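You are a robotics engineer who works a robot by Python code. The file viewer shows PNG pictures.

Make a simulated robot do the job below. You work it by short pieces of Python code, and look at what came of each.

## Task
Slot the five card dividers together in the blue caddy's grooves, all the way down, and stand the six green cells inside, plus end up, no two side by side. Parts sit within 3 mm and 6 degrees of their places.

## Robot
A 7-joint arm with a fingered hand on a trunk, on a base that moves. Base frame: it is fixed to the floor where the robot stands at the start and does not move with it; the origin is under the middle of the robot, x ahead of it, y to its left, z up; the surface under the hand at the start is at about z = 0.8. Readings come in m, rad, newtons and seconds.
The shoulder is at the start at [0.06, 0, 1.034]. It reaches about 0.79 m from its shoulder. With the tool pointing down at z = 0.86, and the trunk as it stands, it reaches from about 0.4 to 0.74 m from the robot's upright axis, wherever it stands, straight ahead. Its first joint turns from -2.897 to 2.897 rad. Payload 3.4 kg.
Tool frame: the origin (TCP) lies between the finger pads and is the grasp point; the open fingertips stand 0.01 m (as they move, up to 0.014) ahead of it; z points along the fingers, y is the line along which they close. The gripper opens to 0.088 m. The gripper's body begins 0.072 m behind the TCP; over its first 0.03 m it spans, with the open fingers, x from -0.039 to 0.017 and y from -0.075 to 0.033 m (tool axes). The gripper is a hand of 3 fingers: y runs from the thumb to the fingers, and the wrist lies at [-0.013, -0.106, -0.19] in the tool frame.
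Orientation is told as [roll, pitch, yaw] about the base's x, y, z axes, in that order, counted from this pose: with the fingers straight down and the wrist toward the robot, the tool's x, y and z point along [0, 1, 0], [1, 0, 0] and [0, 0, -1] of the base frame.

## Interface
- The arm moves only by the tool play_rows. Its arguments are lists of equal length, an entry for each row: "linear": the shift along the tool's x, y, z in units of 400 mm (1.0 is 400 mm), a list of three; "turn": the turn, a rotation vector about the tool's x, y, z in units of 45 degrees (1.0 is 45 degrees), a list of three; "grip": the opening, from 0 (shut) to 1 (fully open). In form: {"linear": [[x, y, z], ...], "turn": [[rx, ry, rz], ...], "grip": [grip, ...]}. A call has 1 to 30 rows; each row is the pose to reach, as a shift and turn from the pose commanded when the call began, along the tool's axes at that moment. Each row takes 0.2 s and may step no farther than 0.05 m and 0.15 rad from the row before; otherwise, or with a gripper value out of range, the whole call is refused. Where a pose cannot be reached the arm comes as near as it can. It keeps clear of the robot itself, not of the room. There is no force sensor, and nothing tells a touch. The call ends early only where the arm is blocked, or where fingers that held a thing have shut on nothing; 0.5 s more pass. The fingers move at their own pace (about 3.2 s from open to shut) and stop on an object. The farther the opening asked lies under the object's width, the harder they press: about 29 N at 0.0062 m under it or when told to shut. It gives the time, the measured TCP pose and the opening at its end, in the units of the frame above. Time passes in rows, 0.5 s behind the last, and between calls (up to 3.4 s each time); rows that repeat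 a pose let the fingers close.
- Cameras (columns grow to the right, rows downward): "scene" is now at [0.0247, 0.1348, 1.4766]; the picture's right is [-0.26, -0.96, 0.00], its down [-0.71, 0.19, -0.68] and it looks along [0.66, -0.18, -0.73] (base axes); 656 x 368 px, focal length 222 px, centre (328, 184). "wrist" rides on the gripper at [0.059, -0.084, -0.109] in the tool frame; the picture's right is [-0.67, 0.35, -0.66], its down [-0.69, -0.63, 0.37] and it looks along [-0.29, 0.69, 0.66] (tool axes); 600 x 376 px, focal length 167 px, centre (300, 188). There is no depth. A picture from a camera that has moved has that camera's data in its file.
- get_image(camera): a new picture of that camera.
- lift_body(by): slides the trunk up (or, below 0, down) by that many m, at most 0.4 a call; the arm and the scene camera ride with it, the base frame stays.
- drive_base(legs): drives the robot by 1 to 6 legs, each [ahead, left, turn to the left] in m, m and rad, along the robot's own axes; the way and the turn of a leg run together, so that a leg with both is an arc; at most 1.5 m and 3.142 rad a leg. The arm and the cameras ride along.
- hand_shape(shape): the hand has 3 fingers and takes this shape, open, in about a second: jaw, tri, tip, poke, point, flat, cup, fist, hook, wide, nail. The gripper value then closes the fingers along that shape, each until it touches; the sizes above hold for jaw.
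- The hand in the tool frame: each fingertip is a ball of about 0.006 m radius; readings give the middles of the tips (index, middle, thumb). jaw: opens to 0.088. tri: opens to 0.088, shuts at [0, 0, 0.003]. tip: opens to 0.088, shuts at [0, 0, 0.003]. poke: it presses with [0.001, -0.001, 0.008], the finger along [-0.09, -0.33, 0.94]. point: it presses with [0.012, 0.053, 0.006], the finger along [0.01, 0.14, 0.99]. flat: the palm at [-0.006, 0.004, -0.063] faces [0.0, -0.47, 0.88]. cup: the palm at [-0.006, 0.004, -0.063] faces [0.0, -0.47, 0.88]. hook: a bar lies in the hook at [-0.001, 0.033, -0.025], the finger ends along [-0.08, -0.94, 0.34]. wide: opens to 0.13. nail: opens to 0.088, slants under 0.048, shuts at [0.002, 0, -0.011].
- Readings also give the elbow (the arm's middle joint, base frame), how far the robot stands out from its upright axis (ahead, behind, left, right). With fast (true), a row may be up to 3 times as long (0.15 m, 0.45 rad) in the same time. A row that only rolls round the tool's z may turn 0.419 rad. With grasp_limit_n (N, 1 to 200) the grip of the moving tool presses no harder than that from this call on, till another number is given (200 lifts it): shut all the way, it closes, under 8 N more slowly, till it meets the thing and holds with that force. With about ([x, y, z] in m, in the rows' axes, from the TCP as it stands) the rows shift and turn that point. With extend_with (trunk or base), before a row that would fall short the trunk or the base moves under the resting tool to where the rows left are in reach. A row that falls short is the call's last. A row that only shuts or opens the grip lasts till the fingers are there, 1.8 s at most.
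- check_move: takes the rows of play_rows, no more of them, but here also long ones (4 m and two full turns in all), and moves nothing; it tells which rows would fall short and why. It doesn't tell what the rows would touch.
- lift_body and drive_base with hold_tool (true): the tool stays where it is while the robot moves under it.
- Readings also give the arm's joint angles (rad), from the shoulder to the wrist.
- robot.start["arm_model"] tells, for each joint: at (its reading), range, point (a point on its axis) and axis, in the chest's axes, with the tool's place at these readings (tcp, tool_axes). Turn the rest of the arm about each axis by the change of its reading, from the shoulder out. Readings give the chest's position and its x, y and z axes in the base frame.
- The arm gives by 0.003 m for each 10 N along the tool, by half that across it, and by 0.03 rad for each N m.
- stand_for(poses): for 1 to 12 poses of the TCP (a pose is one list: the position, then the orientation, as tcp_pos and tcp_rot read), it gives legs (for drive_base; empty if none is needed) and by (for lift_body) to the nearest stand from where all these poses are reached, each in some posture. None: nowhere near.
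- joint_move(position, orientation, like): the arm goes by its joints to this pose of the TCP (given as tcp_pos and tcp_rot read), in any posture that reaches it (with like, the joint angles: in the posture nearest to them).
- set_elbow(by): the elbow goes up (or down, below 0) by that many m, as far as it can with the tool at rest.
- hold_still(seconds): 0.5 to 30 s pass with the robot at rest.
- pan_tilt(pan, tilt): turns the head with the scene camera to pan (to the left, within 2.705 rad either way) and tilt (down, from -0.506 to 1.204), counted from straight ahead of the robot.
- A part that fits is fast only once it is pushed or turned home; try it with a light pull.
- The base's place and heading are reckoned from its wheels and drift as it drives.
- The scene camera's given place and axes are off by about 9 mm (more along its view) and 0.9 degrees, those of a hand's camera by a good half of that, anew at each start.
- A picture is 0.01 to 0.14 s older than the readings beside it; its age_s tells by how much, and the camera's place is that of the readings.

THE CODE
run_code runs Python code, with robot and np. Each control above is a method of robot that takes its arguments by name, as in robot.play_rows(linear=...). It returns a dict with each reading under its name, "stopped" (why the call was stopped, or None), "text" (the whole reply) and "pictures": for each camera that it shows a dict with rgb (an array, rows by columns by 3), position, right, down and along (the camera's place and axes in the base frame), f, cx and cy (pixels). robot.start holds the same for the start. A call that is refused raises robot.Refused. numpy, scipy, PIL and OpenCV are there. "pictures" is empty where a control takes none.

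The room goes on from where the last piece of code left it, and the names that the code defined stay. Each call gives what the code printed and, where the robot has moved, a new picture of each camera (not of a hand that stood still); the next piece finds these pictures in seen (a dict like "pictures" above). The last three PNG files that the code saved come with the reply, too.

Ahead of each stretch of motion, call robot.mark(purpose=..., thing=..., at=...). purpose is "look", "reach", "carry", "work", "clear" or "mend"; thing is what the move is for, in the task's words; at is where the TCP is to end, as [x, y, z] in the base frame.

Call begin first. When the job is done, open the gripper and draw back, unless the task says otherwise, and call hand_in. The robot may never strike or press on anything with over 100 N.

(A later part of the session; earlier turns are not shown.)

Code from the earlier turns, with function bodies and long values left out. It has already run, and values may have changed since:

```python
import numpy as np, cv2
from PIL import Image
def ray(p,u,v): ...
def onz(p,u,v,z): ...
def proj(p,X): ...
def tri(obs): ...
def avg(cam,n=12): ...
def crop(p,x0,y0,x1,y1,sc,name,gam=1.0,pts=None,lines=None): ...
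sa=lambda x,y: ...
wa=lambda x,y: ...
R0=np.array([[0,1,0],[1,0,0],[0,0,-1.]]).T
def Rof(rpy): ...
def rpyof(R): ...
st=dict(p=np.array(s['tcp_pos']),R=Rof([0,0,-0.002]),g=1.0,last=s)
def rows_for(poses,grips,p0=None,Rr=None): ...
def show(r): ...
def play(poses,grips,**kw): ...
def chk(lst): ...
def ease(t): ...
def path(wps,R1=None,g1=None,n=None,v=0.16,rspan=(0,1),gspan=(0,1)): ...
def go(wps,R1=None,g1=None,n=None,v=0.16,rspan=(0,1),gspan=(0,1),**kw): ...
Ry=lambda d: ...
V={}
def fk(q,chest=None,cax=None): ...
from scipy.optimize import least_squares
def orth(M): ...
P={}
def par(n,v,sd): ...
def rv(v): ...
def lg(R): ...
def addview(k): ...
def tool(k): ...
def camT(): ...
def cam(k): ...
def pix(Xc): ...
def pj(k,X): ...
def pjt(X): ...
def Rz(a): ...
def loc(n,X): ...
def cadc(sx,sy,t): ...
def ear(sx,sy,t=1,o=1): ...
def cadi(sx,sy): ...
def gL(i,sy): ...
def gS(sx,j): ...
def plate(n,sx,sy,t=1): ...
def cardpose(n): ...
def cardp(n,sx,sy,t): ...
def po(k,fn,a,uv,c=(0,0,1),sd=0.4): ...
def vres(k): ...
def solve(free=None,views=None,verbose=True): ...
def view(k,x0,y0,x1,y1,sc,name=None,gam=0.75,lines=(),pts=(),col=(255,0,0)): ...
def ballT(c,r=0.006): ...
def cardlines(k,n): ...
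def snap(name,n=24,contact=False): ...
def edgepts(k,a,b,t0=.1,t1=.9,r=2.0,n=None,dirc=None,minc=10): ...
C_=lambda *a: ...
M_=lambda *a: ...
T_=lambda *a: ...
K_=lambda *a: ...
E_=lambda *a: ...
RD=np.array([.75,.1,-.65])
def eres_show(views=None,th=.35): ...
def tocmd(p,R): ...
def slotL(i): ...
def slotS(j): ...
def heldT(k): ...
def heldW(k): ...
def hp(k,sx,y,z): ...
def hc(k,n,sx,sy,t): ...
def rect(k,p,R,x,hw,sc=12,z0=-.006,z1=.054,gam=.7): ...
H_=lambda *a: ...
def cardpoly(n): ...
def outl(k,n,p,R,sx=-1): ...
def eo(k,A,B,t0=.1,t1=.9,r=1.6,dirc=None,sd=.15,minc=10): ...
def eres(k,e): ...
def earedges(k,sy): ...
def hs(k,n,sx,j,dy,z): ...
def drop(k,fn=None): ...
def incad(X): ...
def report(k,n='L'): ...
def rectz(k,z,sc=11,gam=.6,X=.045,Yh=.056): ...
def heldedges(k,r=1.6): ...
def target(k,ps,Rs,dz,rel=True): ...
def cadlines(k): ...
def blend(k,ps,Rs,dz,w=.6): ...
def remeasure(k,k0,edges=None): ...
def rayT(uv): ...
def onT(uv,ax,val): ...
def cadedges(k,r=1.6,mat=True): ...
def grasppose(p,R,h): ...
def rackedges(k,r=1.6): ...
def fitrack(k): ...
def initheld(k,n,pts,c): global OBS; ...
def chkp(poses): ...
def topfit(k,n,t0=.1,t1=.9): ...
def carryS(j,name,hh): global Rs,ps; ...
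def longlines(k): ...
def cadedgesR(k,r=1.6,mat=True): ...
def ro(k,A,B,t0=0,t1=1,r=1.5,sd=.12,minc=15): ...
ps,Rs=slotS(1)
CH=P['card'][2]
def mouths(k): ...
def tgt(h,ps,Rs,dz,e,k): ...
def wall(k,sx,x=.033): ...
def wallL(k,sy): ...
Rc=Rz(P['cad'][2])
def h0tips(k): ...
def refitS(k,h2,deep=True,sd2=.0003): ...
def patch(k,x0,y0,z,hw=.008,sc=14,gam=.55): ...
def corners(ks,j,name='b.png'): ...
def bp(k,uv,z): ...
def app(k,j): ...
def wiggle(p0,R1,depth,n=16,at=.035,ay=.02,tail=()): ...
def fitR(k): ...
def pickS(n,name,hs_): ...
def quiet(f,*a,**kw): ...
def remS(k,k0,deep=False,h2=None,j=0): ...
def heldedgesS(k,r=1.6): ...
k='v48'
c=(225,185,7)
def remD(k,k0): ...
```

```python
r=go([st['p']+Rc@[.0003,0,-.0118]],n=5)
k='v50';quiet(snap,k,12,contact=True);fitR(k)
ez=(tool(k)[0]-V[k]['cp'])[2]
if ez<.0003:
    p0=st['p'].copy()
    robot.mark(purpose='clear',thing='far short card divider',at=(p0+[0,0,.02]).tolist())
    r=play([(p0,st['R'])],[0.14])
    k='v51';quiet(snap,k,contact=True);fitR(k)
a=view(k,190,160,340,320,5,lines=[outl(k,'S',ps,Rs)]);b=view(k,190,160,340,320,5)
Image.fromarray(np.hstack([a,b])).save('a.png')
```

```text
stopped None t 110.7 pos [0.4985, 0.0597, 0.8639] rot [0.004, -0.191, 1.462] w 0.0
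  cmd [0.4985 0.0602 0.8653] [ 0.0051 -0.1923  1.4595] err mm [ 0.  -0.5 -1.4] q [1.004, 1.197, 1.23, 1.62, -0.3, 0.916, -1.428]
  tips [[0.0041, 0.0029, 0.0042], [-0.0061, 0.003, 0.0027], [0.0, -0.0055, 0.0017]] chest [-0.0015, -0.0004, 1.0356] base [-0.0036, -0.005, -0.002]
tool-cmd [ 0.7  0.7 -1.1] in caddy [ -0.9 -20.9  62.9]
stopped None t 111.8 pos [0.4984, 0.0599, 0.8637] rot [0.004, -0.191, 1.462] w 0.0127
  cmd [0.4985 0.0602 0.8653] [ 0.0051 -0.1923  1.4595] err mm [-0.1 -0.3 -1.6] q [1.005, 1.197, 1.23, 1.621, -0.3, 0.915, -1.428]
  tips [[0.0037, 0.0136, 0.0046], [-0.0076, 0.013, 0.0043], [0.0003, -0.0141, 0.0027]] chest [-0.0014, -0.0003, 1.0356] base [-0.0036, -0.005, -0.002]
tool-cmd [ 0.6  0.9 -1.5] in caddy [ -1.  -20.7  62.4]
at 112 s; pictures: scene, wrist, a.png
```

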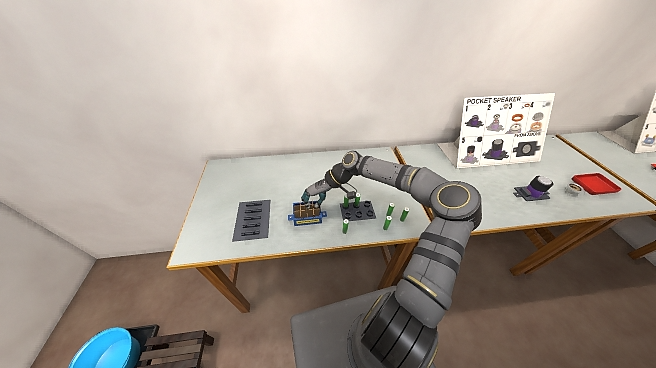

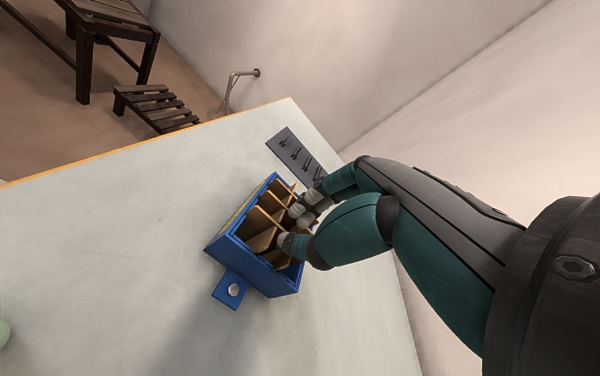

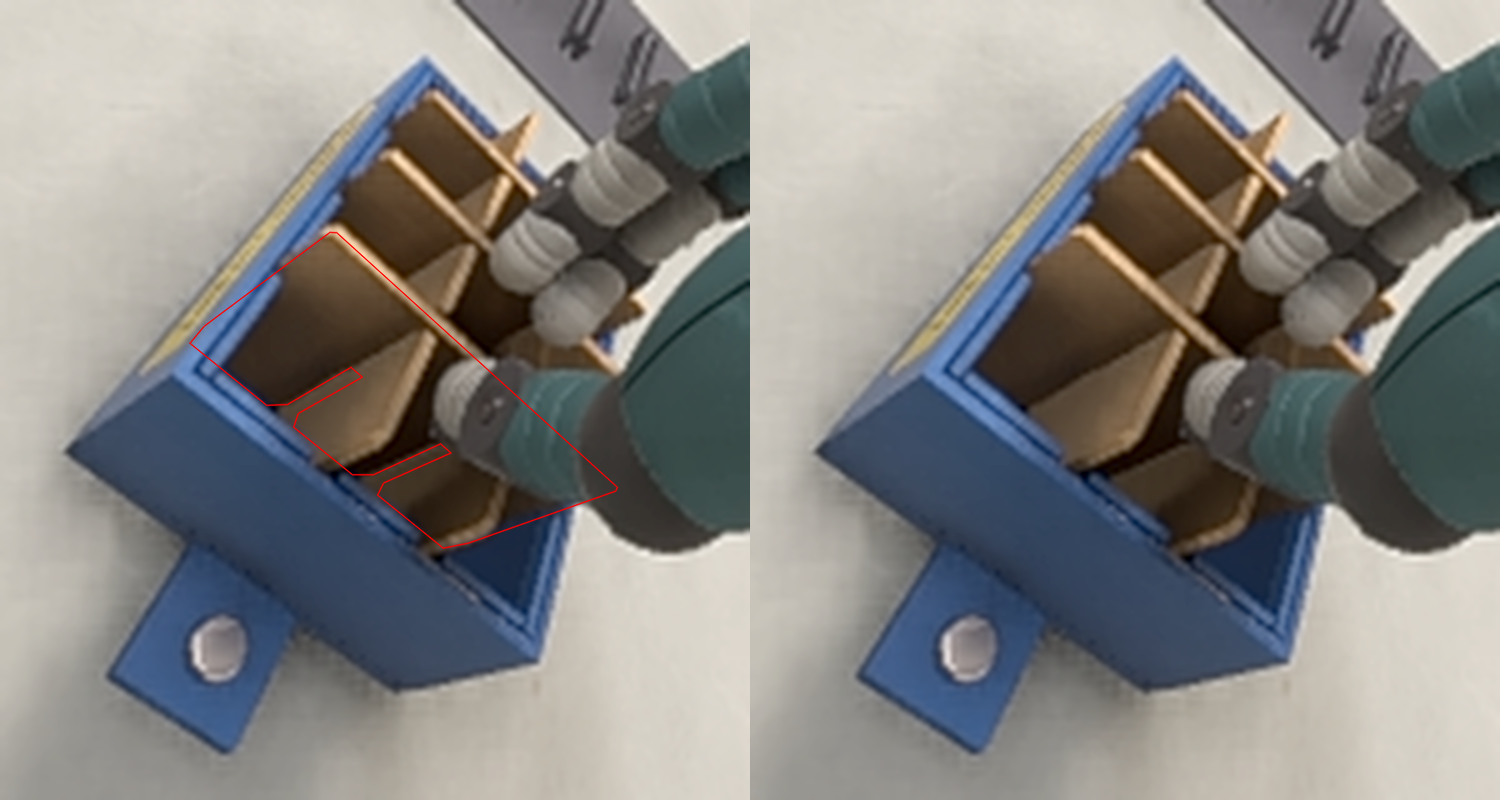

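```python
view('v1',150,215,370,376,6,'a.png',gam=1.3)
a=view('v11',280,255,440,376,5,gam=1.3);b=view('v8',320,255,440,376,5,gam=1.3)
Image.fromarray(np.hstack([a,b])).save('b.png')
```

```text
at 112 s; pictures: a.png, b.png
```

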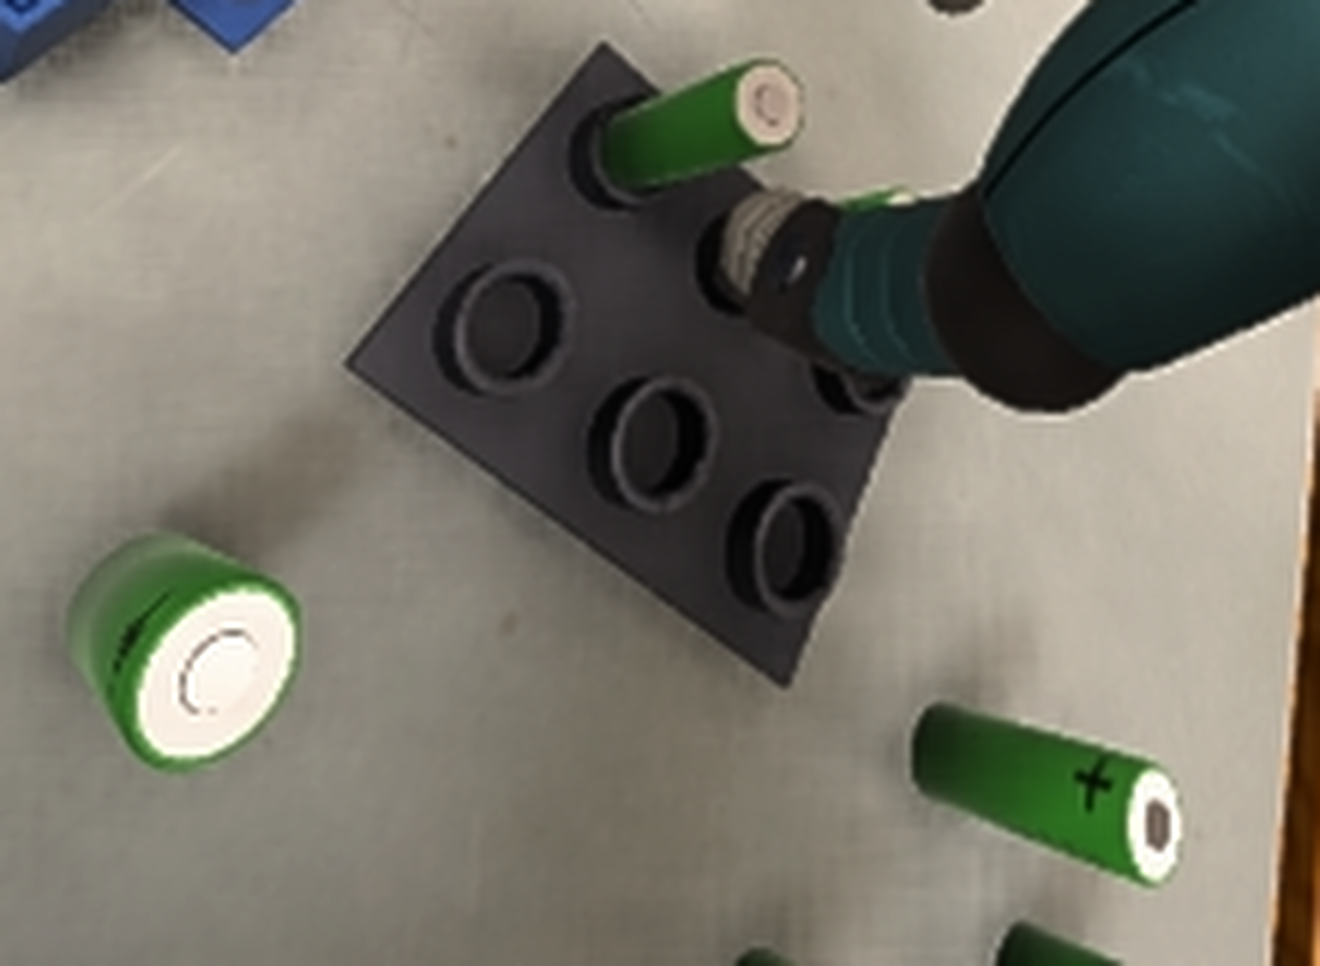

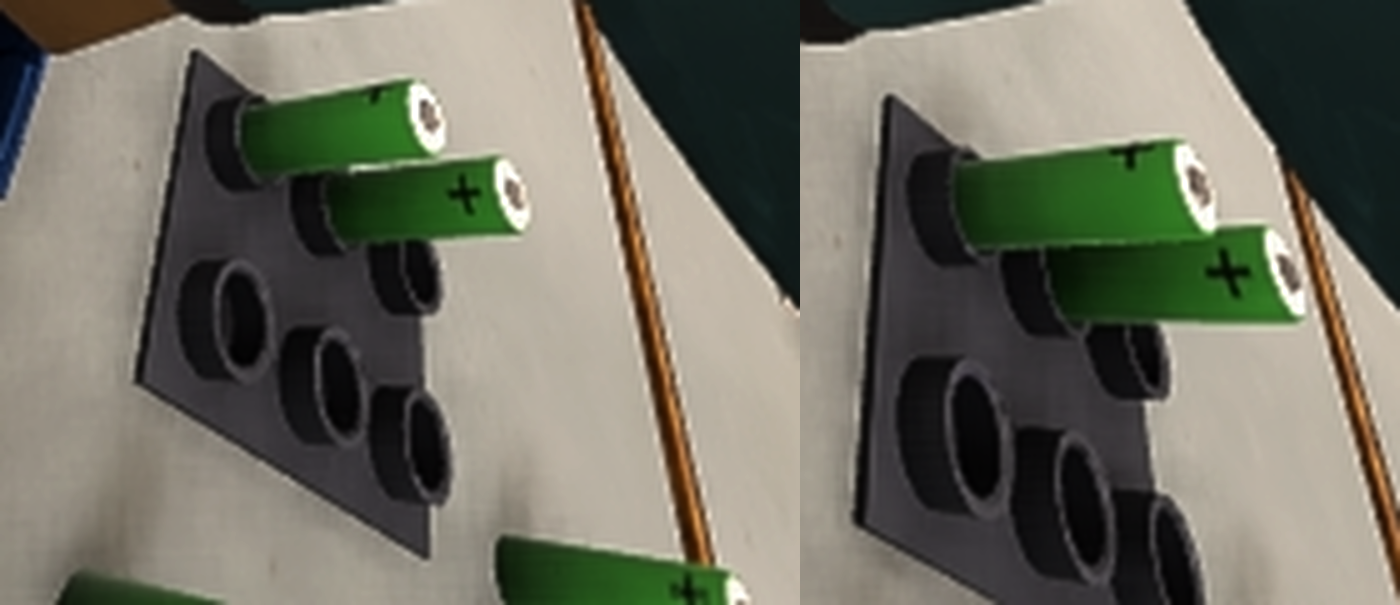

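```python
CO={'c1':[('v0',(120+146/9,145+246/9)),('v1',(150+212/6,215+671/6))],
'c2':[('v0',(120+699/9,145+110/9)),('v1',(150+769/6,215+105/6)),('v11',(280+425/5,255+117/5)),('v8',(320+(1193-800)/5,255+188/5))],
'c3':[('v0',(120+820/9,145+243/9)),('v11',(280+511/5,255+195/5)),('v8',(320+(1285-800)/5,255+274/5))],
'c4':[('v0',(120+958/9,145+715/9)),('v1',(150+1152/6,215+825/6))],
'c5':[('v0',(120+676/9,145+792/9))],'c6':[('v0',(120+1008/9,145+923/9))]}
names=list(CO);zt=P['zt'][0]
def fres(x):
    r=[]
    for i,n in enumerate(names):
        X=[x[2*i],x[2*i+1],zt+x[12]+(.0028 if n in('c2','c3') else 0)]
        for k,uv in CO[n]:r.append(pj(k,X)-uv)
    return np.concatenate(r)
o=least_squares(fres,[.4,-.03,.5,-.06,.5,-.1,.43,-.21,.38,-.18,.4,-.26,.065]);print(o.x,np.round(o.fun,2))
CL=o.x[12];CELL={n:np.array([o.x[2*i],o.x[2*i+1],zt+(.0028 if n in('c2','c3') else 0)]) for i,n in enumerate(names)}
def cyl(k,b,ax=(0,0,1),r=.009,L=None,f=None):
    L=CL if L is None else L;ax=np.array(ax,float);u=np.cross(ax,[1,0.01,0]);u/=np.linalg.norm(u);v=np.cross(ax,u);th=np.linspace(0,2*np.pi,40)[:,None]
    ring=r*(np.cos(th)*u+np.sin(th)*v);o=cam(k)[0]-b;o-=ax*(o@ax);D=np.linalg.norm(o);o/=D;w=np.cross(ax,o)
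    out=[pj(k,b+ring),pj(k,b+ring+ax*L)]
    if D>r:
        for sg in(1,-1):
            e=r*(o*r/D+sg*w*np.sqrt(1-(r/D)**2));out.append(pj(k,[b+e,b+e+ax*L]))
    return out
view('v1',150,215,370,376,6,'a.png',gam=1,lines=sum([cyl('v1',CELL[n]) for n in names],[]))
view('v0',120,145,245,265,8,'b.png',gam=1,lines=sum([cyl('v0',CELL[n]) for n in names],[]));
for n in names:print(n,CELL[n],np.round([np.linalg.norm((CELL[n]-CELL[m])[:2]) for m in names],3))
```

```text
[ 0.4036 -0.0316  0.5045 -0.0681  0.4988 -0.1099  0.4283 -0.2113  0.3795 -0.177   0.3976 -0.2523  0.0649] [-0.48 -0.39  0.29  0.08  0.04  0.36 -0.14 -0.21 -0.13  0.13  0.23 -0.11  0.13  0.33 -0.19  0.09 -0.28 -0.   -0.39 -0.23  0.4   0.    0.    0.    0.    0.  ]
c1 [ 0.4036 -0.0316  0.8013] [0.    0.107 0.123 0.181 0.147 0.221]
c2 [ 0.5045 -0.0681  0.8041] [0.107 0.    0.042 0.162 0.166 0.213]
c3 [ 0.4988 -0.1099  0.8041] [0.123 0.042 0.    0.123 0.137 0.175]
c4 [ 0.4283 -0.2113  0.8013] [0.181 0.162 0.123 0.    0.06  0.051]
c5 [ 0.3795 -0.177   0.8013] [0.147 0.166 0.137 0.06  0.    0.077]
c6 [ 0.3976 -0.2523  0.8013] [0.221 0.213 0.175 0.051 0.077 0.   ]
at 112 s; pictures: a.png, b.png
```

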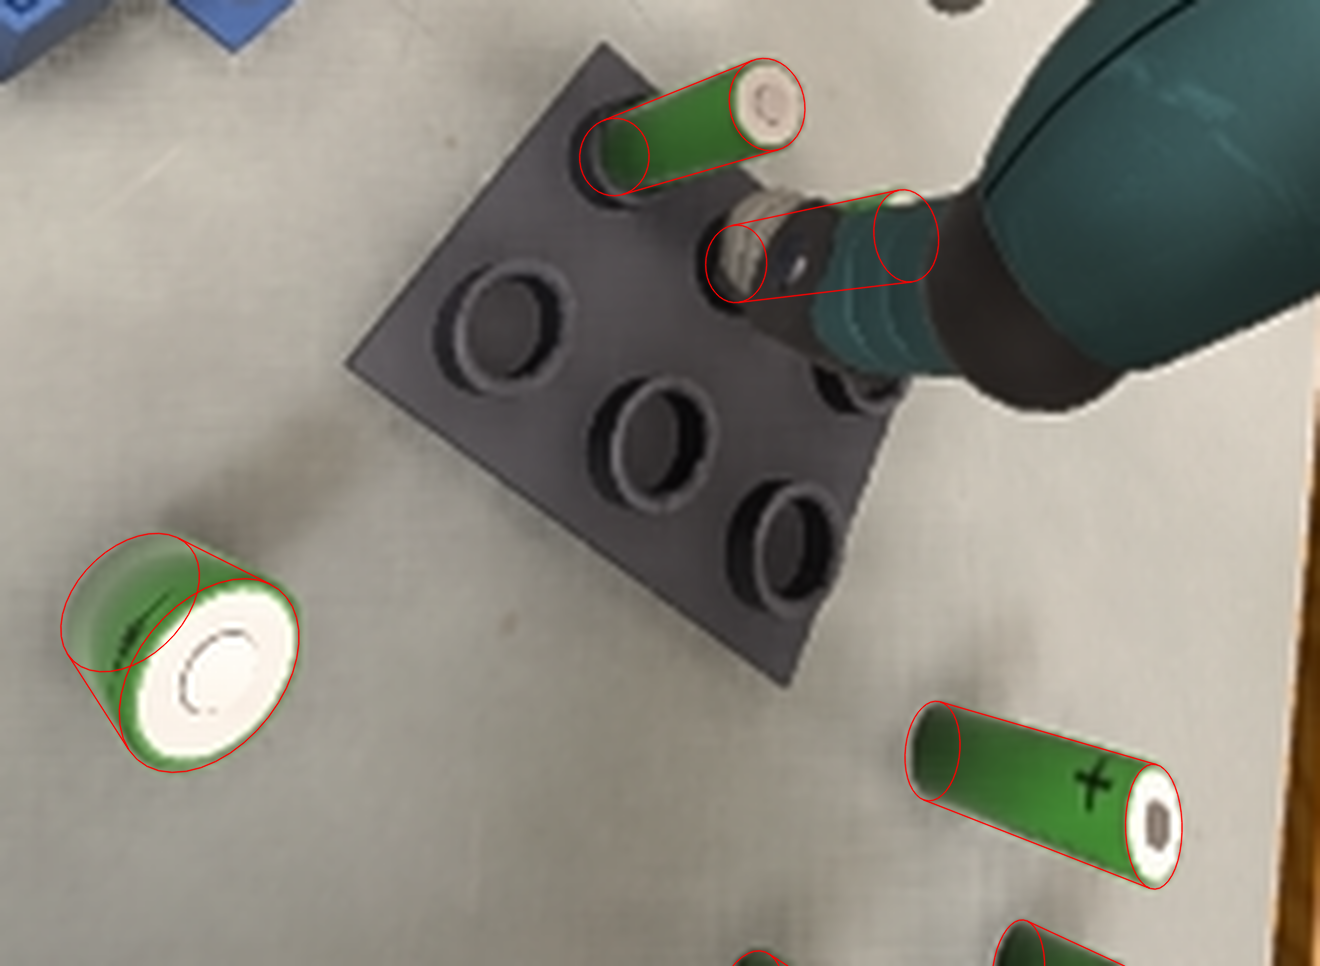

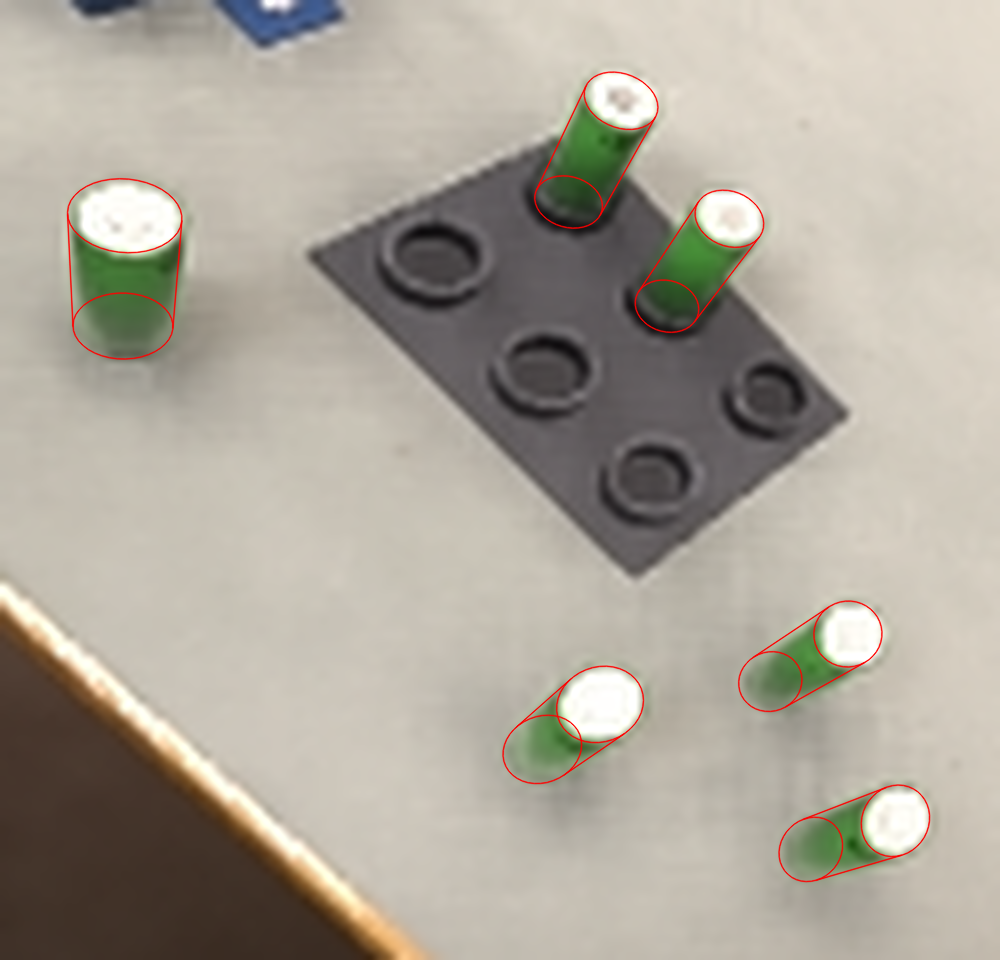

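```python
def cellpose(b,yaw,h=(-.002,0,.057,0,.05)):
    # h: cell axis x,y in the tool at tip level, grip height, roll, tilt
    B=R0@rv([h[3],h[4],0]);a=np.array([h[0],h[1],.003])-B@[0,0,h[2]];Rt=Rz(yaw)@B.T
    return b-Rt@a-EOFF,Rz(-.003)@Rt
EOFF=np.array([.0003,.0005,-.001]);YP=P['cad'][2]+np.pi/2
def pocket(i,j): return loc('cad',[i*.02275,j*.0227,P['cadd'][3]])
chkp([cellpose(CELL[n]+[0,0,z],YP) for n in('c1','c5','c4','c6') for z in(.08,0)]+[cellpose(pocket(i,j)+[0,0,z],YP) for i,j in((1,-1.5),(-1,-1.5),(1,.5),(0,1.5)) for z in(.08,0)])
G,RG=cellpose(CELL['c1'],YP);p0=st['p'].copy();print(G)
robot.mark(purpose='reach',thing='green cell 1',at=G.tolist())
d=G-p0;d[2]=0;d/=np.linalg.norm(d)
po_,gr=path([p0+[0,0,.014],p0+d*.02+[0,0,.032],G-d*.025+[0,0,.04],G+[0,0,.022]],RG,n=10,rspan=(.1,.9))
r=play(po_,[st['g']]*2+[.33]*8)
k='v52';quiet(snap,k)
view(k,180,90,400,320,5,'a.png',lines=cyl(k,CELL['c1'])+cadlines(k)[1:]);
```

```text
every row is in reach
fingertips at the last pose, as now bent (base frame): [[0.502, 0.13, 0.862], [0.516, 0.126, 0.862], [0.504, 0.102, 0.862]]
[ 0.4013 -0.032   0.8623]
stopped None t 114.5 pos [0.4029, -0.0313, 0.8817] rot [0.0, -0.051, 1.434] w 0.0278
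  cmd [ 0.4013 -0.032   0.8843] [ 0.     -0.05    1.4327] err mm [ 1.6  0.7 -2.6] q [1.482, 0.993, 1.358, 1.986, -0.326, 0.969, -1.47]
  tips [[0.0049, 0.0194, 0.0033], [-0.009, 0.02, 0.0042], [-0.0001, -0.0211, 0.0041]] chest [-0.0016, -0.0004, 1.0352] base [-0.0036, -0.005, -0.002]
at 114 s; pictures: scene, wrist, a.png
```

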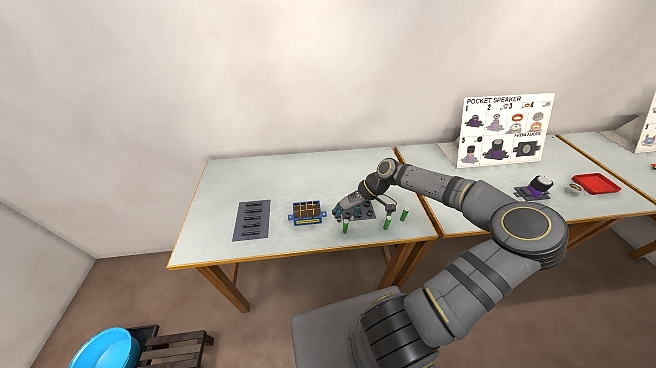

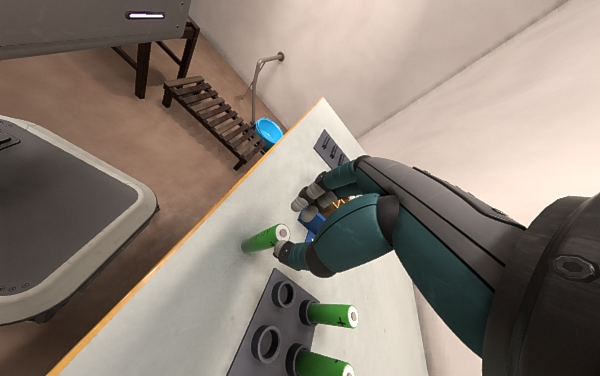

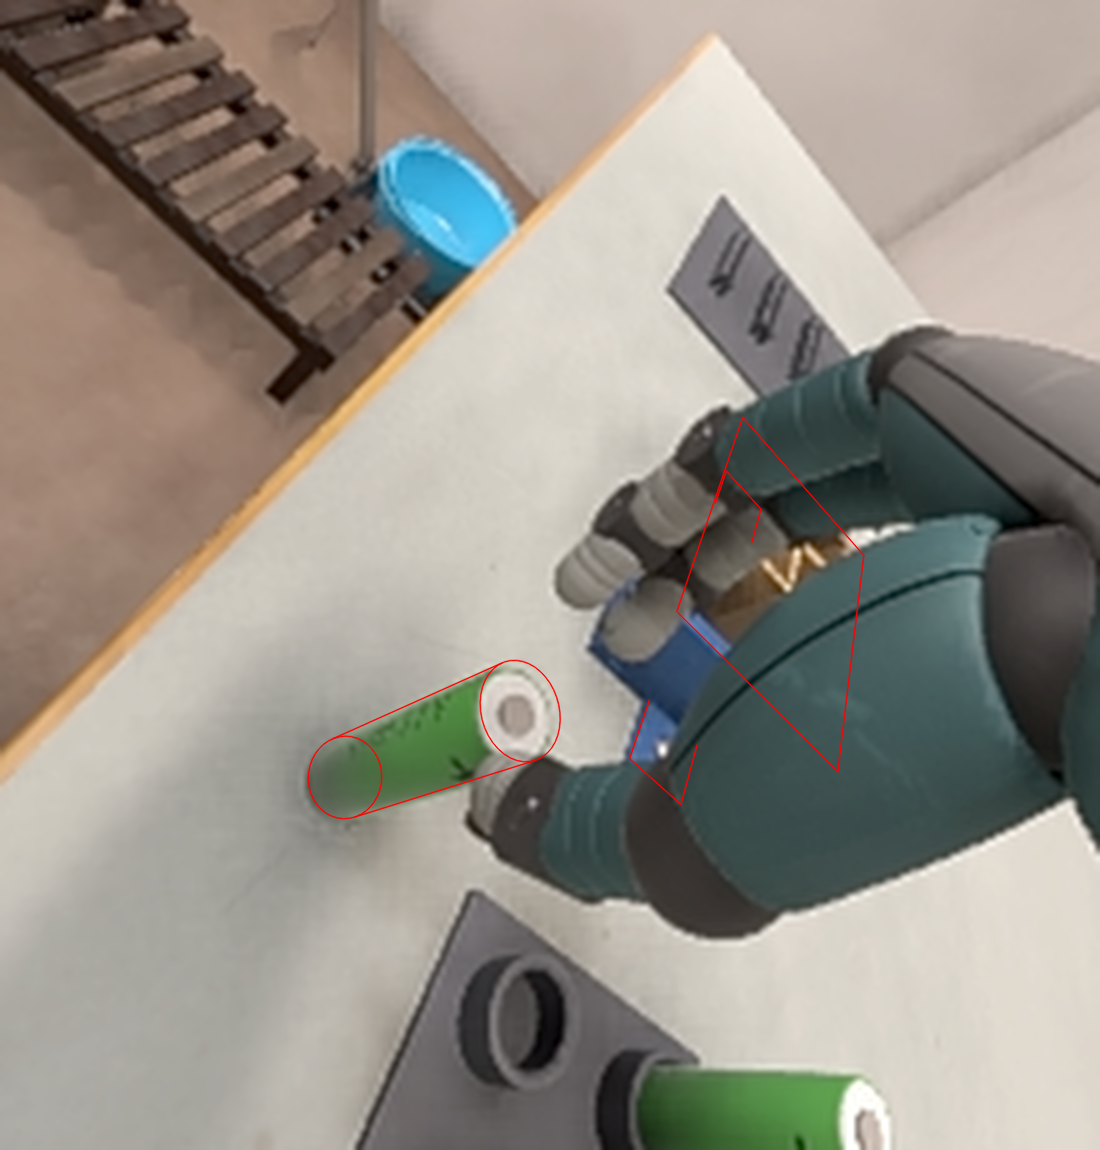

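```python
def seencell(k,n,uv):
    X=bp(k,[uv],CELL[n][2]-zt+.0645)[0];X[2]=CELL[n][2];print(n,'seen-model mm',np.round((X-CELL[n])*1000,1),'tool-cmd',np.round((tool(k)[0]-V[k]['cp'])*1000,1));return X
def grabcell(k,X,yaw):
    G,RG=cellpose(X,yaw);G=G-.7*(tool(k)[0]-V[k]['cp']-EOFF)
    po_,gr=path([G],RG,n=4)
    return play(po_+[po_[-1]],gr+[0],grasp_limit_n=10)
X=seencell('v52','c1',(180+517/5,90+713/5))
r=grabcell('v52',X,YP)
k='v53';quiet(snap,k,12,contact=True)
view(k,220,170,340,290,9,'a.png',lines=cyl(k,X));
```

```text
c1 seen-model mm [-0.5 -0.8  0. ] tool-cmd [ 0.4  0.2 -1.5]
stopped None t 117.5 pos [0.3998, -0.0316, 0.861] rot [0.002, -0.051, 1.437] w 0.0113
  cmd [ 0.4007 -0.0326  0.8627] [ 0.     -0.05    1.4327] err mm [-0.9  1.  -1.7] q [1.456, 1.023, 1.304, 1.997, -0.354, 0.925, -1.487]
  tips [[0.0048, 0.0069, 0.002], [-0.0106, 0.0117, 0.0029], [0.0005, -0.0131, 0.0018]] chest [-0.0016, -0.0004, 1.0352] base [-0.0036, -0.005, -0.002]
at 117 s; pictures: scene, wrist, a.png
```

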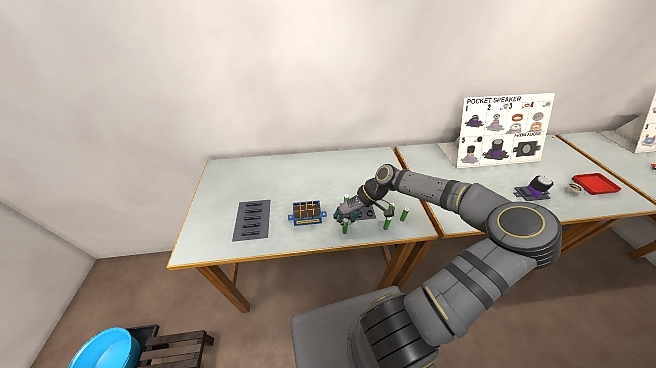

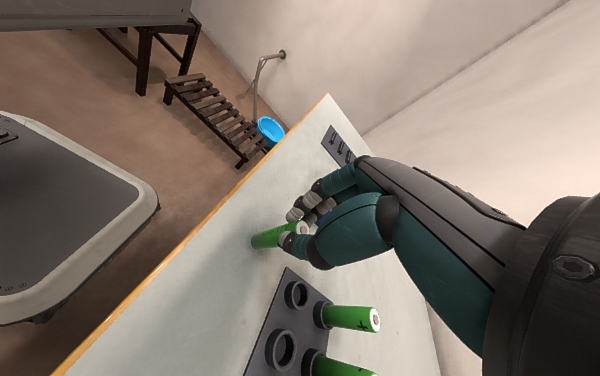

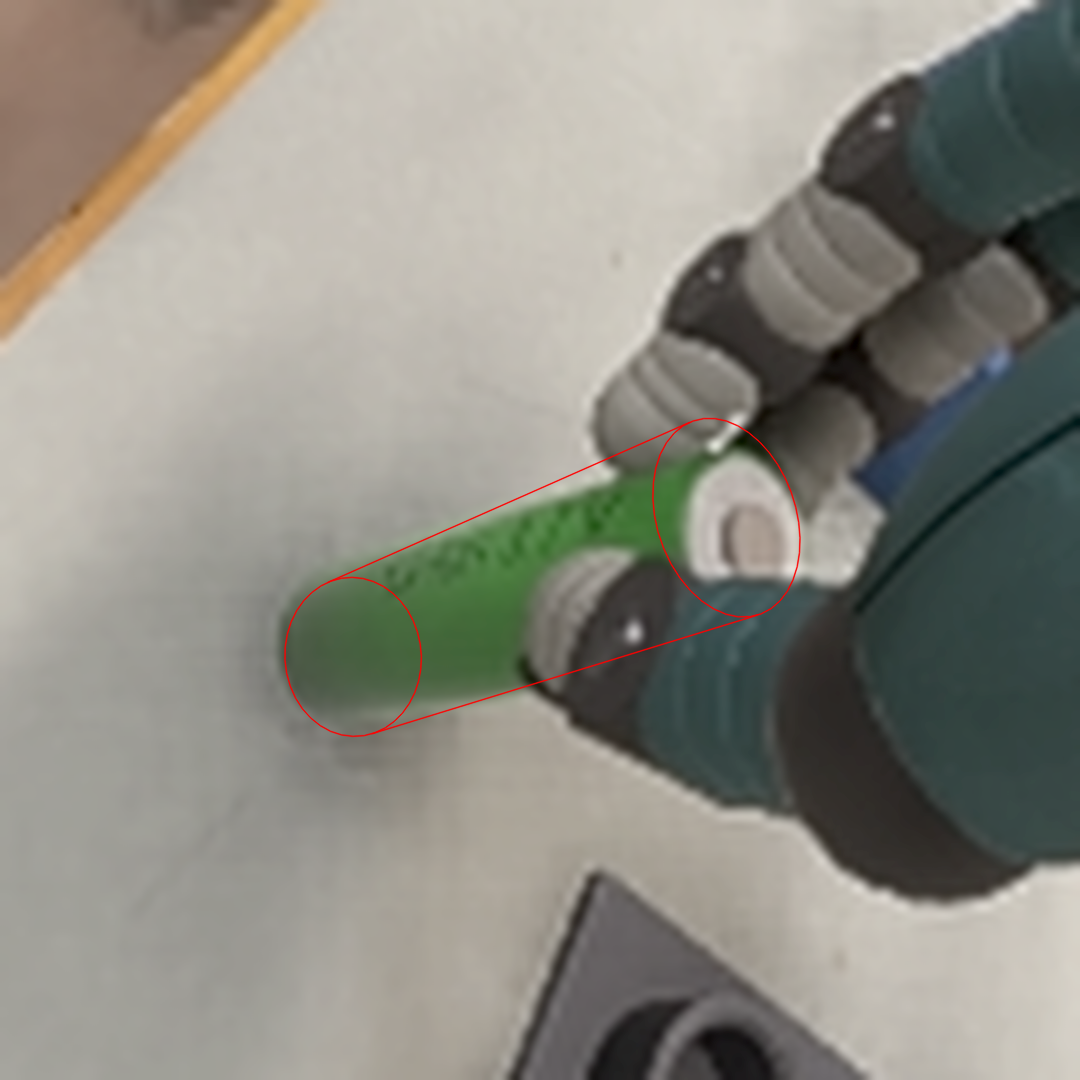

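```python
quiet(snap,'v54',24,contact=True)
d=np.abs(V['v54']['rgbf']-V['v53']['rgbf']).mean(2);print(d[190:270,230:330].max(),d[190:270,230:330].mean())
def circ(t):
    A=2*(t[1:,:2]-t[0,:2]);b=(t[1:,:2]**2).sum(1)-(t[0,:2]**2).sum();c=np.linalg.solve(A,b);return c,np.linalg.norm(t[0,:2]-c),np.degrees(np.arctan2(*(t[:,:2]-c).T[::-1]))
print(circ(V['v53']['tips']))
def cellT(h): B=R0@rv([h[3],h[4],0]);return np.array([h[0],h[1],.003])-B@[0,0,h[2]],B[:,2]
def cellW(k,h): p,R=tool(k);a,ax=cellT(h);return p+R@a,R@ax
k='v54';p,R=tool(k);print('foot in tool',R.T@(X-p))
top=onT((220+755/9,170+538/9),2,(R.T@(X+[0,0,.065]-p))[2]);print('top in tool',top)
crop(V['v54s'],315,175,400,245,12,'a.png',.7)
```

```text
3.916666666666657 1.9122083333333335
(array([-0.0062, -0.0012]), np.float64(0.013641040512886421), array([ 36.4421, 108.9346, -60.7099]))
foot in tool [-0.003  -0.0034  0.0599]
top in tool [-0.0062 -0.0001 -0.005 ]
at 117 s; pictures: a.png
```

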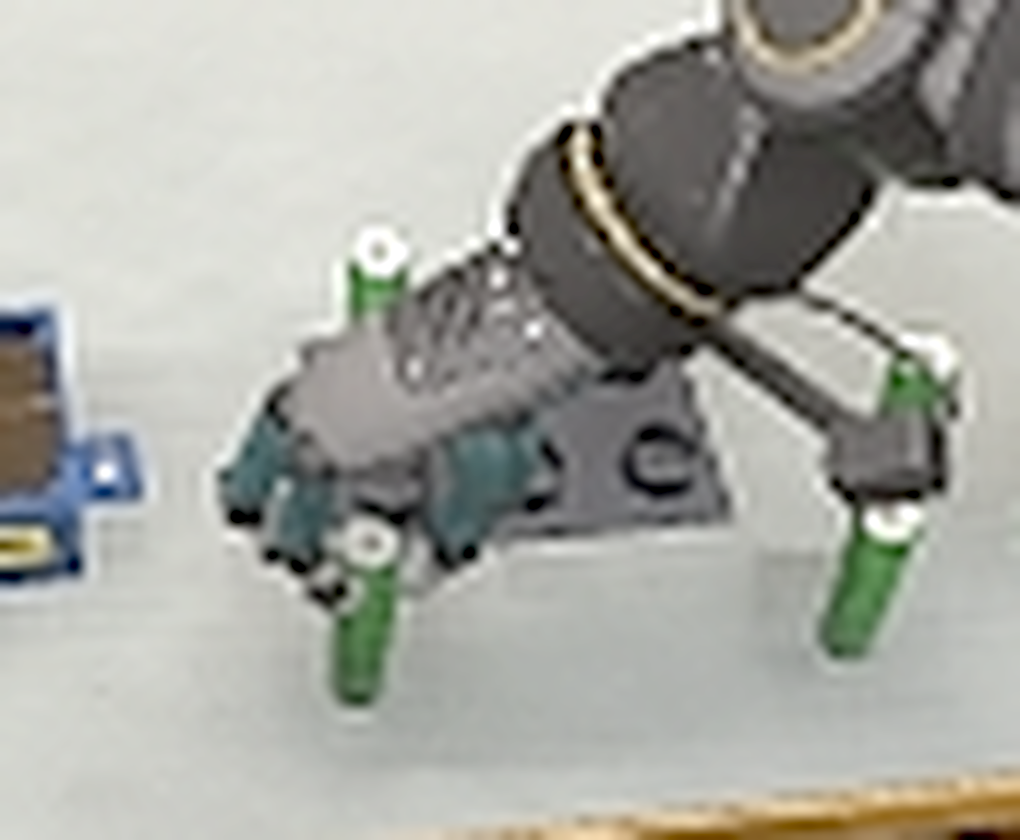

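```python
def carrycell(i,j,name,h,yaw=YP,n=None,clear=.080):
    global PK
    PK=pocket(i,j);T,_=cellpose(PK+[0,0,.002],yaw,h);H,RH=cellpose(PK+[0,0,CH+.007],yaw,h)
    robot.mark(purpose='carry',thing=name,at=T.tolist())
    p0=st['p'].copy();d=H-p0;d[2]=0;L=np.linalg.norm(d);d/=L;zc=zt+clear+h[2]+.004
    wp=[p0+[0,0,.03],np.r_[(p0+d*.012)[:2],zc-.004],np.r_[(p0+d*L/2)[:2],zc+.006],np.r_[(H-d*.012)[:2],zc-.002],H]
    return go(wp,RH,n=n or int(np.ceil((L+.1)/.02)),rspan=(.25,.95))
h=[-.006,-.001,.057,0,.06]
r=carrycell(1,-1.5,'green cell 1',h,clear=.072)
k='v55';quiet(snap,k)
b,ax=cellW(k,h)
view(k,180,130,340,300,7,'a.png',lines=cyl(k,b,ax)+cadlines(k)[1:]);
```

```text
stopped None t 120.5 pos [0.5152, 0.0468, 0.922] rot [-0.002, -0.059, 1.437] w 0.0095
  cmd [0.5147 0.0458 0.9225] [ 0.     -0.06    1.4327] err mm [ 0.5  1.  -0.5] q [0.948, 1.028, 1.257, 1.515, -0.298, 1.04, -1.302]
  tips [[0.0048, 0.006, 0.0027], [-0.0085, 0.0122, 0.0042], [0.0005, -0.0131, 0.0018]] chest [-0.0014, -0.0003, 1.0352] base [-0.0036, -0.005, -0.002]
at 121 s; pictures: scene, wrist, a.png
```

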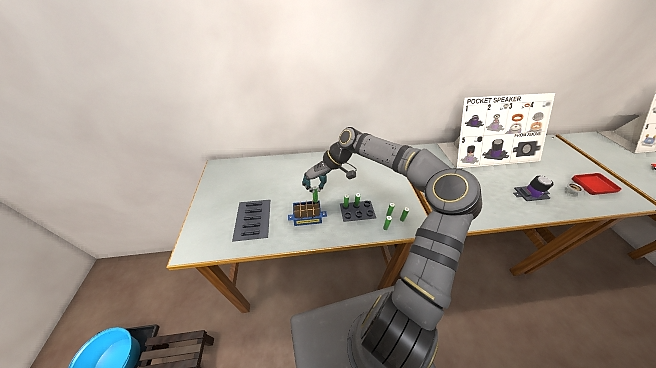

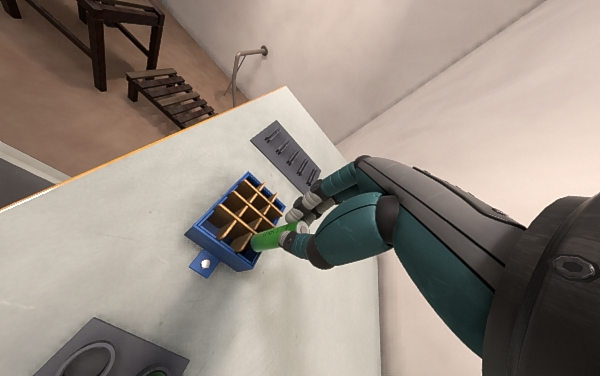

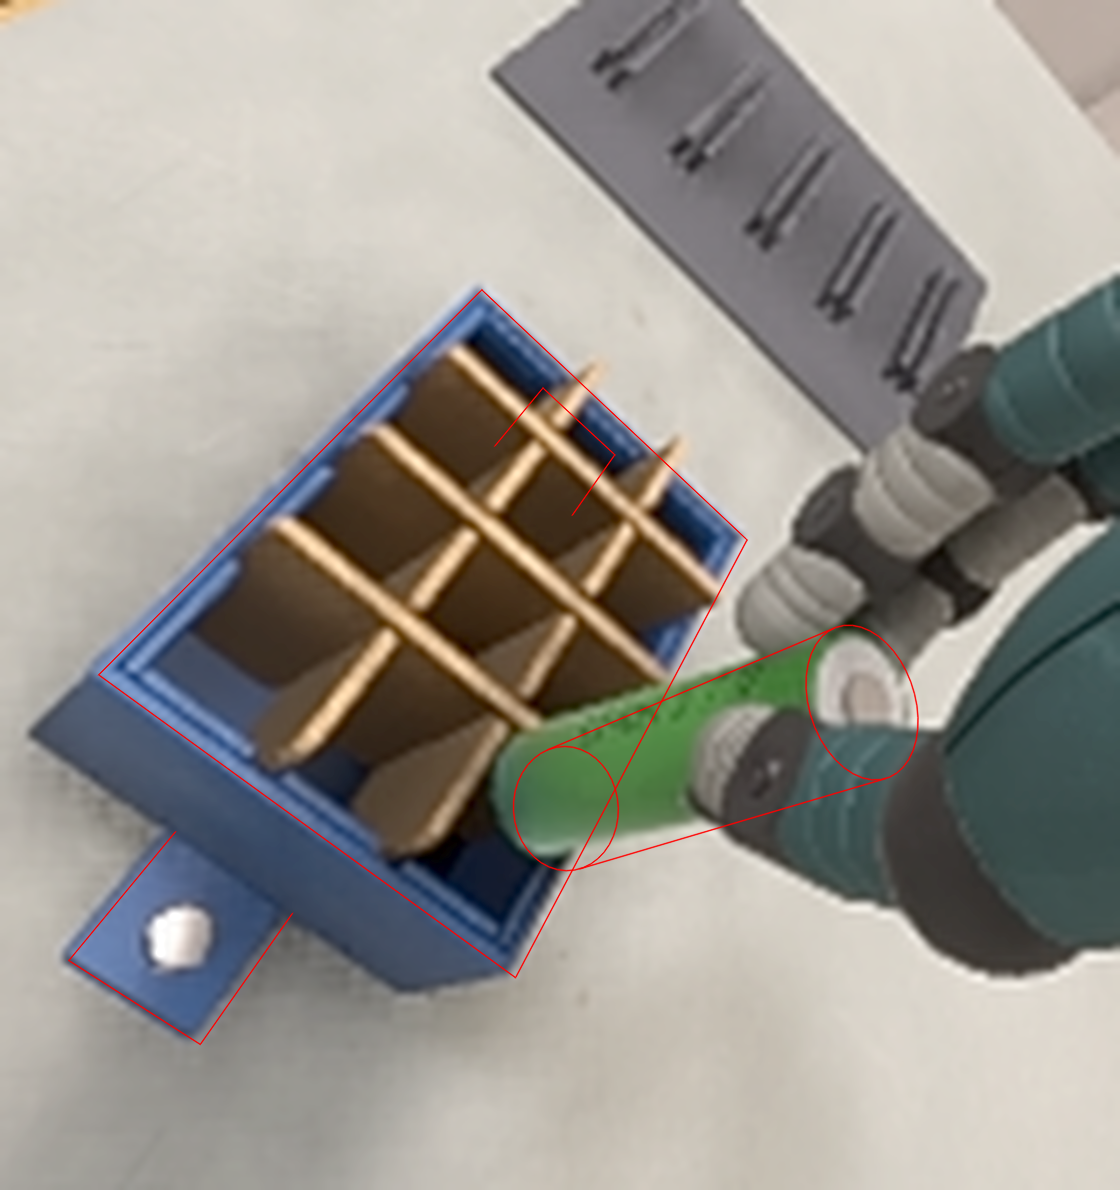

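```python
CR=.009;CLB=.0642
def cellcurve(h):
    b,ax=cellT(h);t,C=camT();o=t-b;o-=ax*(o@ax);D=np.linalg.norm(o);o/=D;w=np.cross(ax,o);pts=[];tan=[];lab=[]
    for sg in(1,-1):
        e=CR*(o*CR/D+sg*w*np.sqrt(1-(CR/D)**2))
        upper=pjt(b+e)[1]<pjt(b)[1]
        for z in(np.linspace(.004,.058,16) if upper else np.linspace(.004,.024,8)):pts.append(b+e+ax*z);tan.append(ax);lab.append(0 if upper else 1)
    for th in np.linspace(-1.25,1.25,13):
        pts.append(b+ax*.0003+(CR-.0002)*(o*np.cos(th)+w*np.sin(th)));tan.append(-o*np.sin(th)+w*np.cos(th));lab.append(2)
    pts=np.array(pts);uv=pjt(pts);tt=pjt(pts+1e-4*np.array(tan))-uv;tt/=np.linalg.norm(tt,axis=1)[:,None]
    return uv,tt,np.array(lab)
def fitcell(k,h,topuv,footuv=None,sdz=.0006,name='a.png'):
    h=np.array(h,float);pr=h.copy();cc=circ(V[k]['tips'])[0];pr[:2]=cc+[0,.0003];sd=np.array([.0012,.001,sdz,.1,.1])
    def base(x):
        b,ax=cellT(x);return np.r_[(x-pr)/sd,(pjt(b+ax*.065)-topuv)/.3]
    if footuv is not None:h=least_squares(lambda x:np.r_[base(x),pjt(cellT(x)[0])-footuv],h,x_scale=sd).x
    for r_ in(3,2,1.3):
        uv,tt,lab=cellcurve(h);ob=[];ix=[]
        for i,(q,t_) in enumerate(zip(uv,tt)):
            e=edgepts(k,q-t_,q+t_,.5,.5,r_,n=1,minc=8)
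            if len(e):ob.append(e[0]);ix.append(i)
        ob=np.array(ob)
        def er(x):
            u,t_,_=cellcurve(x);d=ob-u[ix];return d[:,0]*t_[ix,1]-d[:,1]*t_[ix,0]
        h=least_squares(lambda x:np.r_[base(x),er(x)/.45],h,x_scale=sd,loss='soft_l1').x
    e=er(h);print('h',h,'circ',cc,'res',[(int((lab[ix]==l).sum()),round(float(np.median(e[lab[ix]==l])),2)) for l in range(3)])
    b,ax=cellW(k,h);print('foot-pocket mm',np.round((incad(b)-incad(PK))*1000,1),'top',np.round((incad(b+ax*.065)-incad(PK))*1000,1))
    view(k,225,190,325,275,9,name,lines=cyl(k,b,ax,L=CLB),pts=ob);V[k]['hc']=h
    return h
k='v55';fitR(k)
h=fitcell(k,h,(180+866/7,130+697/7),(180+545/7,130+793/7))
```

```text
tool-cmd [ 1.4  0.6 -0.2] in caddy [ 17.8 -33.  121. ]
h [-0.0059 -0.0011  0.0572  0.0973  0.0657] circ [-0.0068 -0.0014] res [(15, -0.04), (8, -0.07), (13, -0.11)]
foot-pocket mm [-4.4 -0.3 56.3] top [  1.7   0.2 121. ]
at 121 s; pictures: a.png
```

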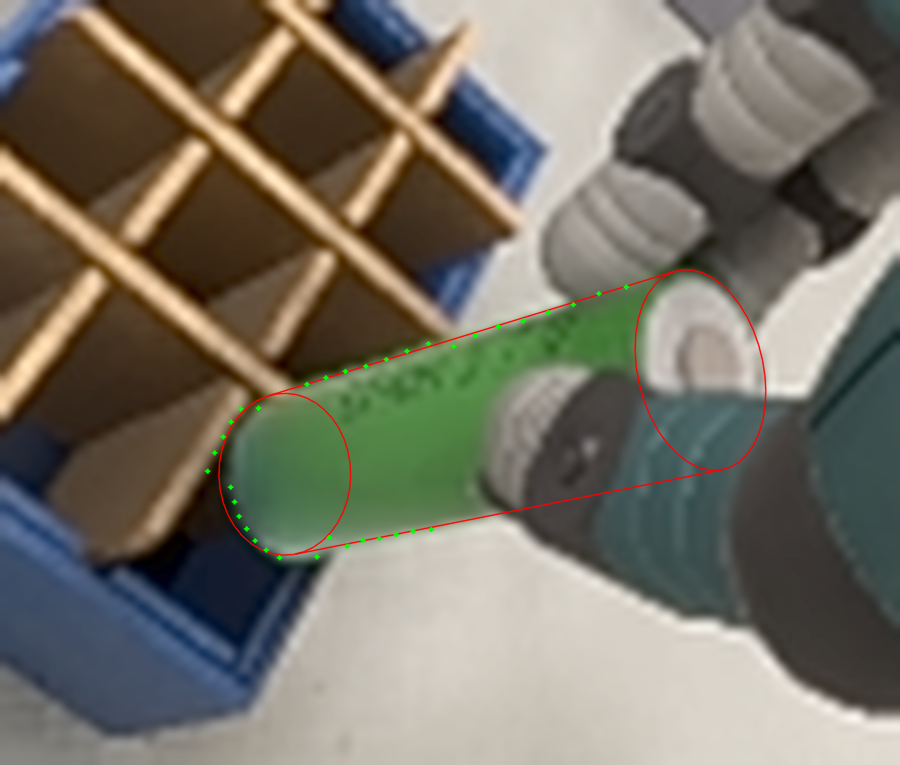

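```python
import inspect
def fitcell(k,h,topuv,footuv=None,sdz=.0006,name='a.png',rs=(1.5,1.1)):
    h=np.array(h,float);pr=h.copy();cc=circ(V[k]['tips'])[0];pr[:2]=cc+[.0004,.0003];sd=np.array([.0012,.001,sdz,.1,.1])
    def base(x):
        b,ax=cellT(x);return np.r_[(x-pr)/sd,(pjt(b+ax*.065)-topuv)/.3]
    if footuv is not None:h=least_squares(lambda x:np.r_[base(x),(pjt(cellT(x)[0])-footuv)/.3],h,x_scale=sd).x
    for r_ in rs:
        uv,tt,lab=cellcurve(h);ob=[];ix=[]
        for i,(q,t_) in enumerate(zip(uv,tt)):
            e=edgepts(k,q-t_,q+t_,.5,.5,r_,n=1,minc=8)
            if len(e):ob.append(e[0]);ix.append(i)
        ob=np.array(ob)
        def er(x):
            u,t_,_=cellcurve(x);d=ob-u[ix];return d[:,0]*t_[ix,1]-d[:,1]*t_[ix,0]
        h=least_squares(lambda x:np.r_[base(x),er(x)/.45],h,x_scale=sd,loss='soft_l1').x
    e=er(h);print('h',h,'circ',cc,'res',[(int((lab[ix]==l).sum()),round(float(np.median(e[lab[ix]==l])),2)) for l in range(3)])
    b,ax=cellW(k,h);print('foot-pocket mm',np.round((incad(b)-incad(PK))*1000,1),'top',np.round((incad(b+ax*.065)-incad(PK))*1000,1))
    view(k,225,190,325,275,9,name,lines=cyl(k,b,ax,L=CLB),pts=ob);V[k]['hc']=h
    return h
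U=lambda x,y:(225+x/9,190+y/9)
h=fitcell('v55',[-.006,-.001,.057,.09,.06],U(708,356),U(293,478),name='b.png')
def celltgt(k,h,b,yaw=YP,w=.85):
    G,RG=cellpose(b,yaw,h);p,R=tool(k);e=p-V[k]['cp']-EOFF;return G-w*e,RG
H,RH=celltgt('v55',h,PK+Rc@[.0006,-.0006,CH+.001]);print(H-st['p'],rpyof(RH))
r=go([H],RH,n=4,rspan=(0,.8))
k='v56';quiet(snap,k);fitR(k)
h=fitcell(k,h,U(708,356),rs=(1.8,1.1),sdz=.0003)
```

```text
h [-0.0058 -0.0011  0.0571  0.0885  0.0596] circ [-0.0068 -0.0014] res [(16, 0.07), (8, -0.03), (13, 0.04)]
foot-pocket mm [-4.   0.  56.4] top [  1.6   0.2 121.1]
[-0.0005 -0.0006 -0.0071] [-0.0886 -0.0595  1.4353]
stopped None t 122.0 pos [0.5145, 0.0468, 0.9143] rot [-0.088, -0.063, 1.441] w 0.0088
  cmd [0.5142 0.0451 0.9155] [-0.0886 -0.0595  1.4353] err mm [ 0.3  1.7 -1.2] q [1.011, 1.018, 1.278, 1.618, -0.319, 0.927, -1.346]
  tips [[0.0055, 0.0064, 0.002], [-0.0085, 0.0122, 0.0042], [-0.0003, -0.0127, 0.0033]] chest [-0.0014, -0.0003, 1.0352] base [-0.0036, -0.005, -0.002]
tool-cmd [ 1.   0.7 -0.8] in caddy [ 17.  -33.6 113.3]
('v56', 'cadc', (1, -1, 1), (1, 1, 1), 0.04) [-0.34  0.78]
('v56', 'cadc', (-1, -1, 0), (1, -1, 0), 0.7) [ 0.48 -0.08]
h [-0.0059 -0.0011  0.0571  0.0883  0.0533] circ [-0.0056 -0.0007] res [(15, -0.13), (8, 0.03), (13, -0.02)]
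foot-pocket mm [ 0.4 -0.  49. ] top [  0.4  -0.5 114. ]
at 122 s; pictures: scene, wrist, b.png, a.png
```

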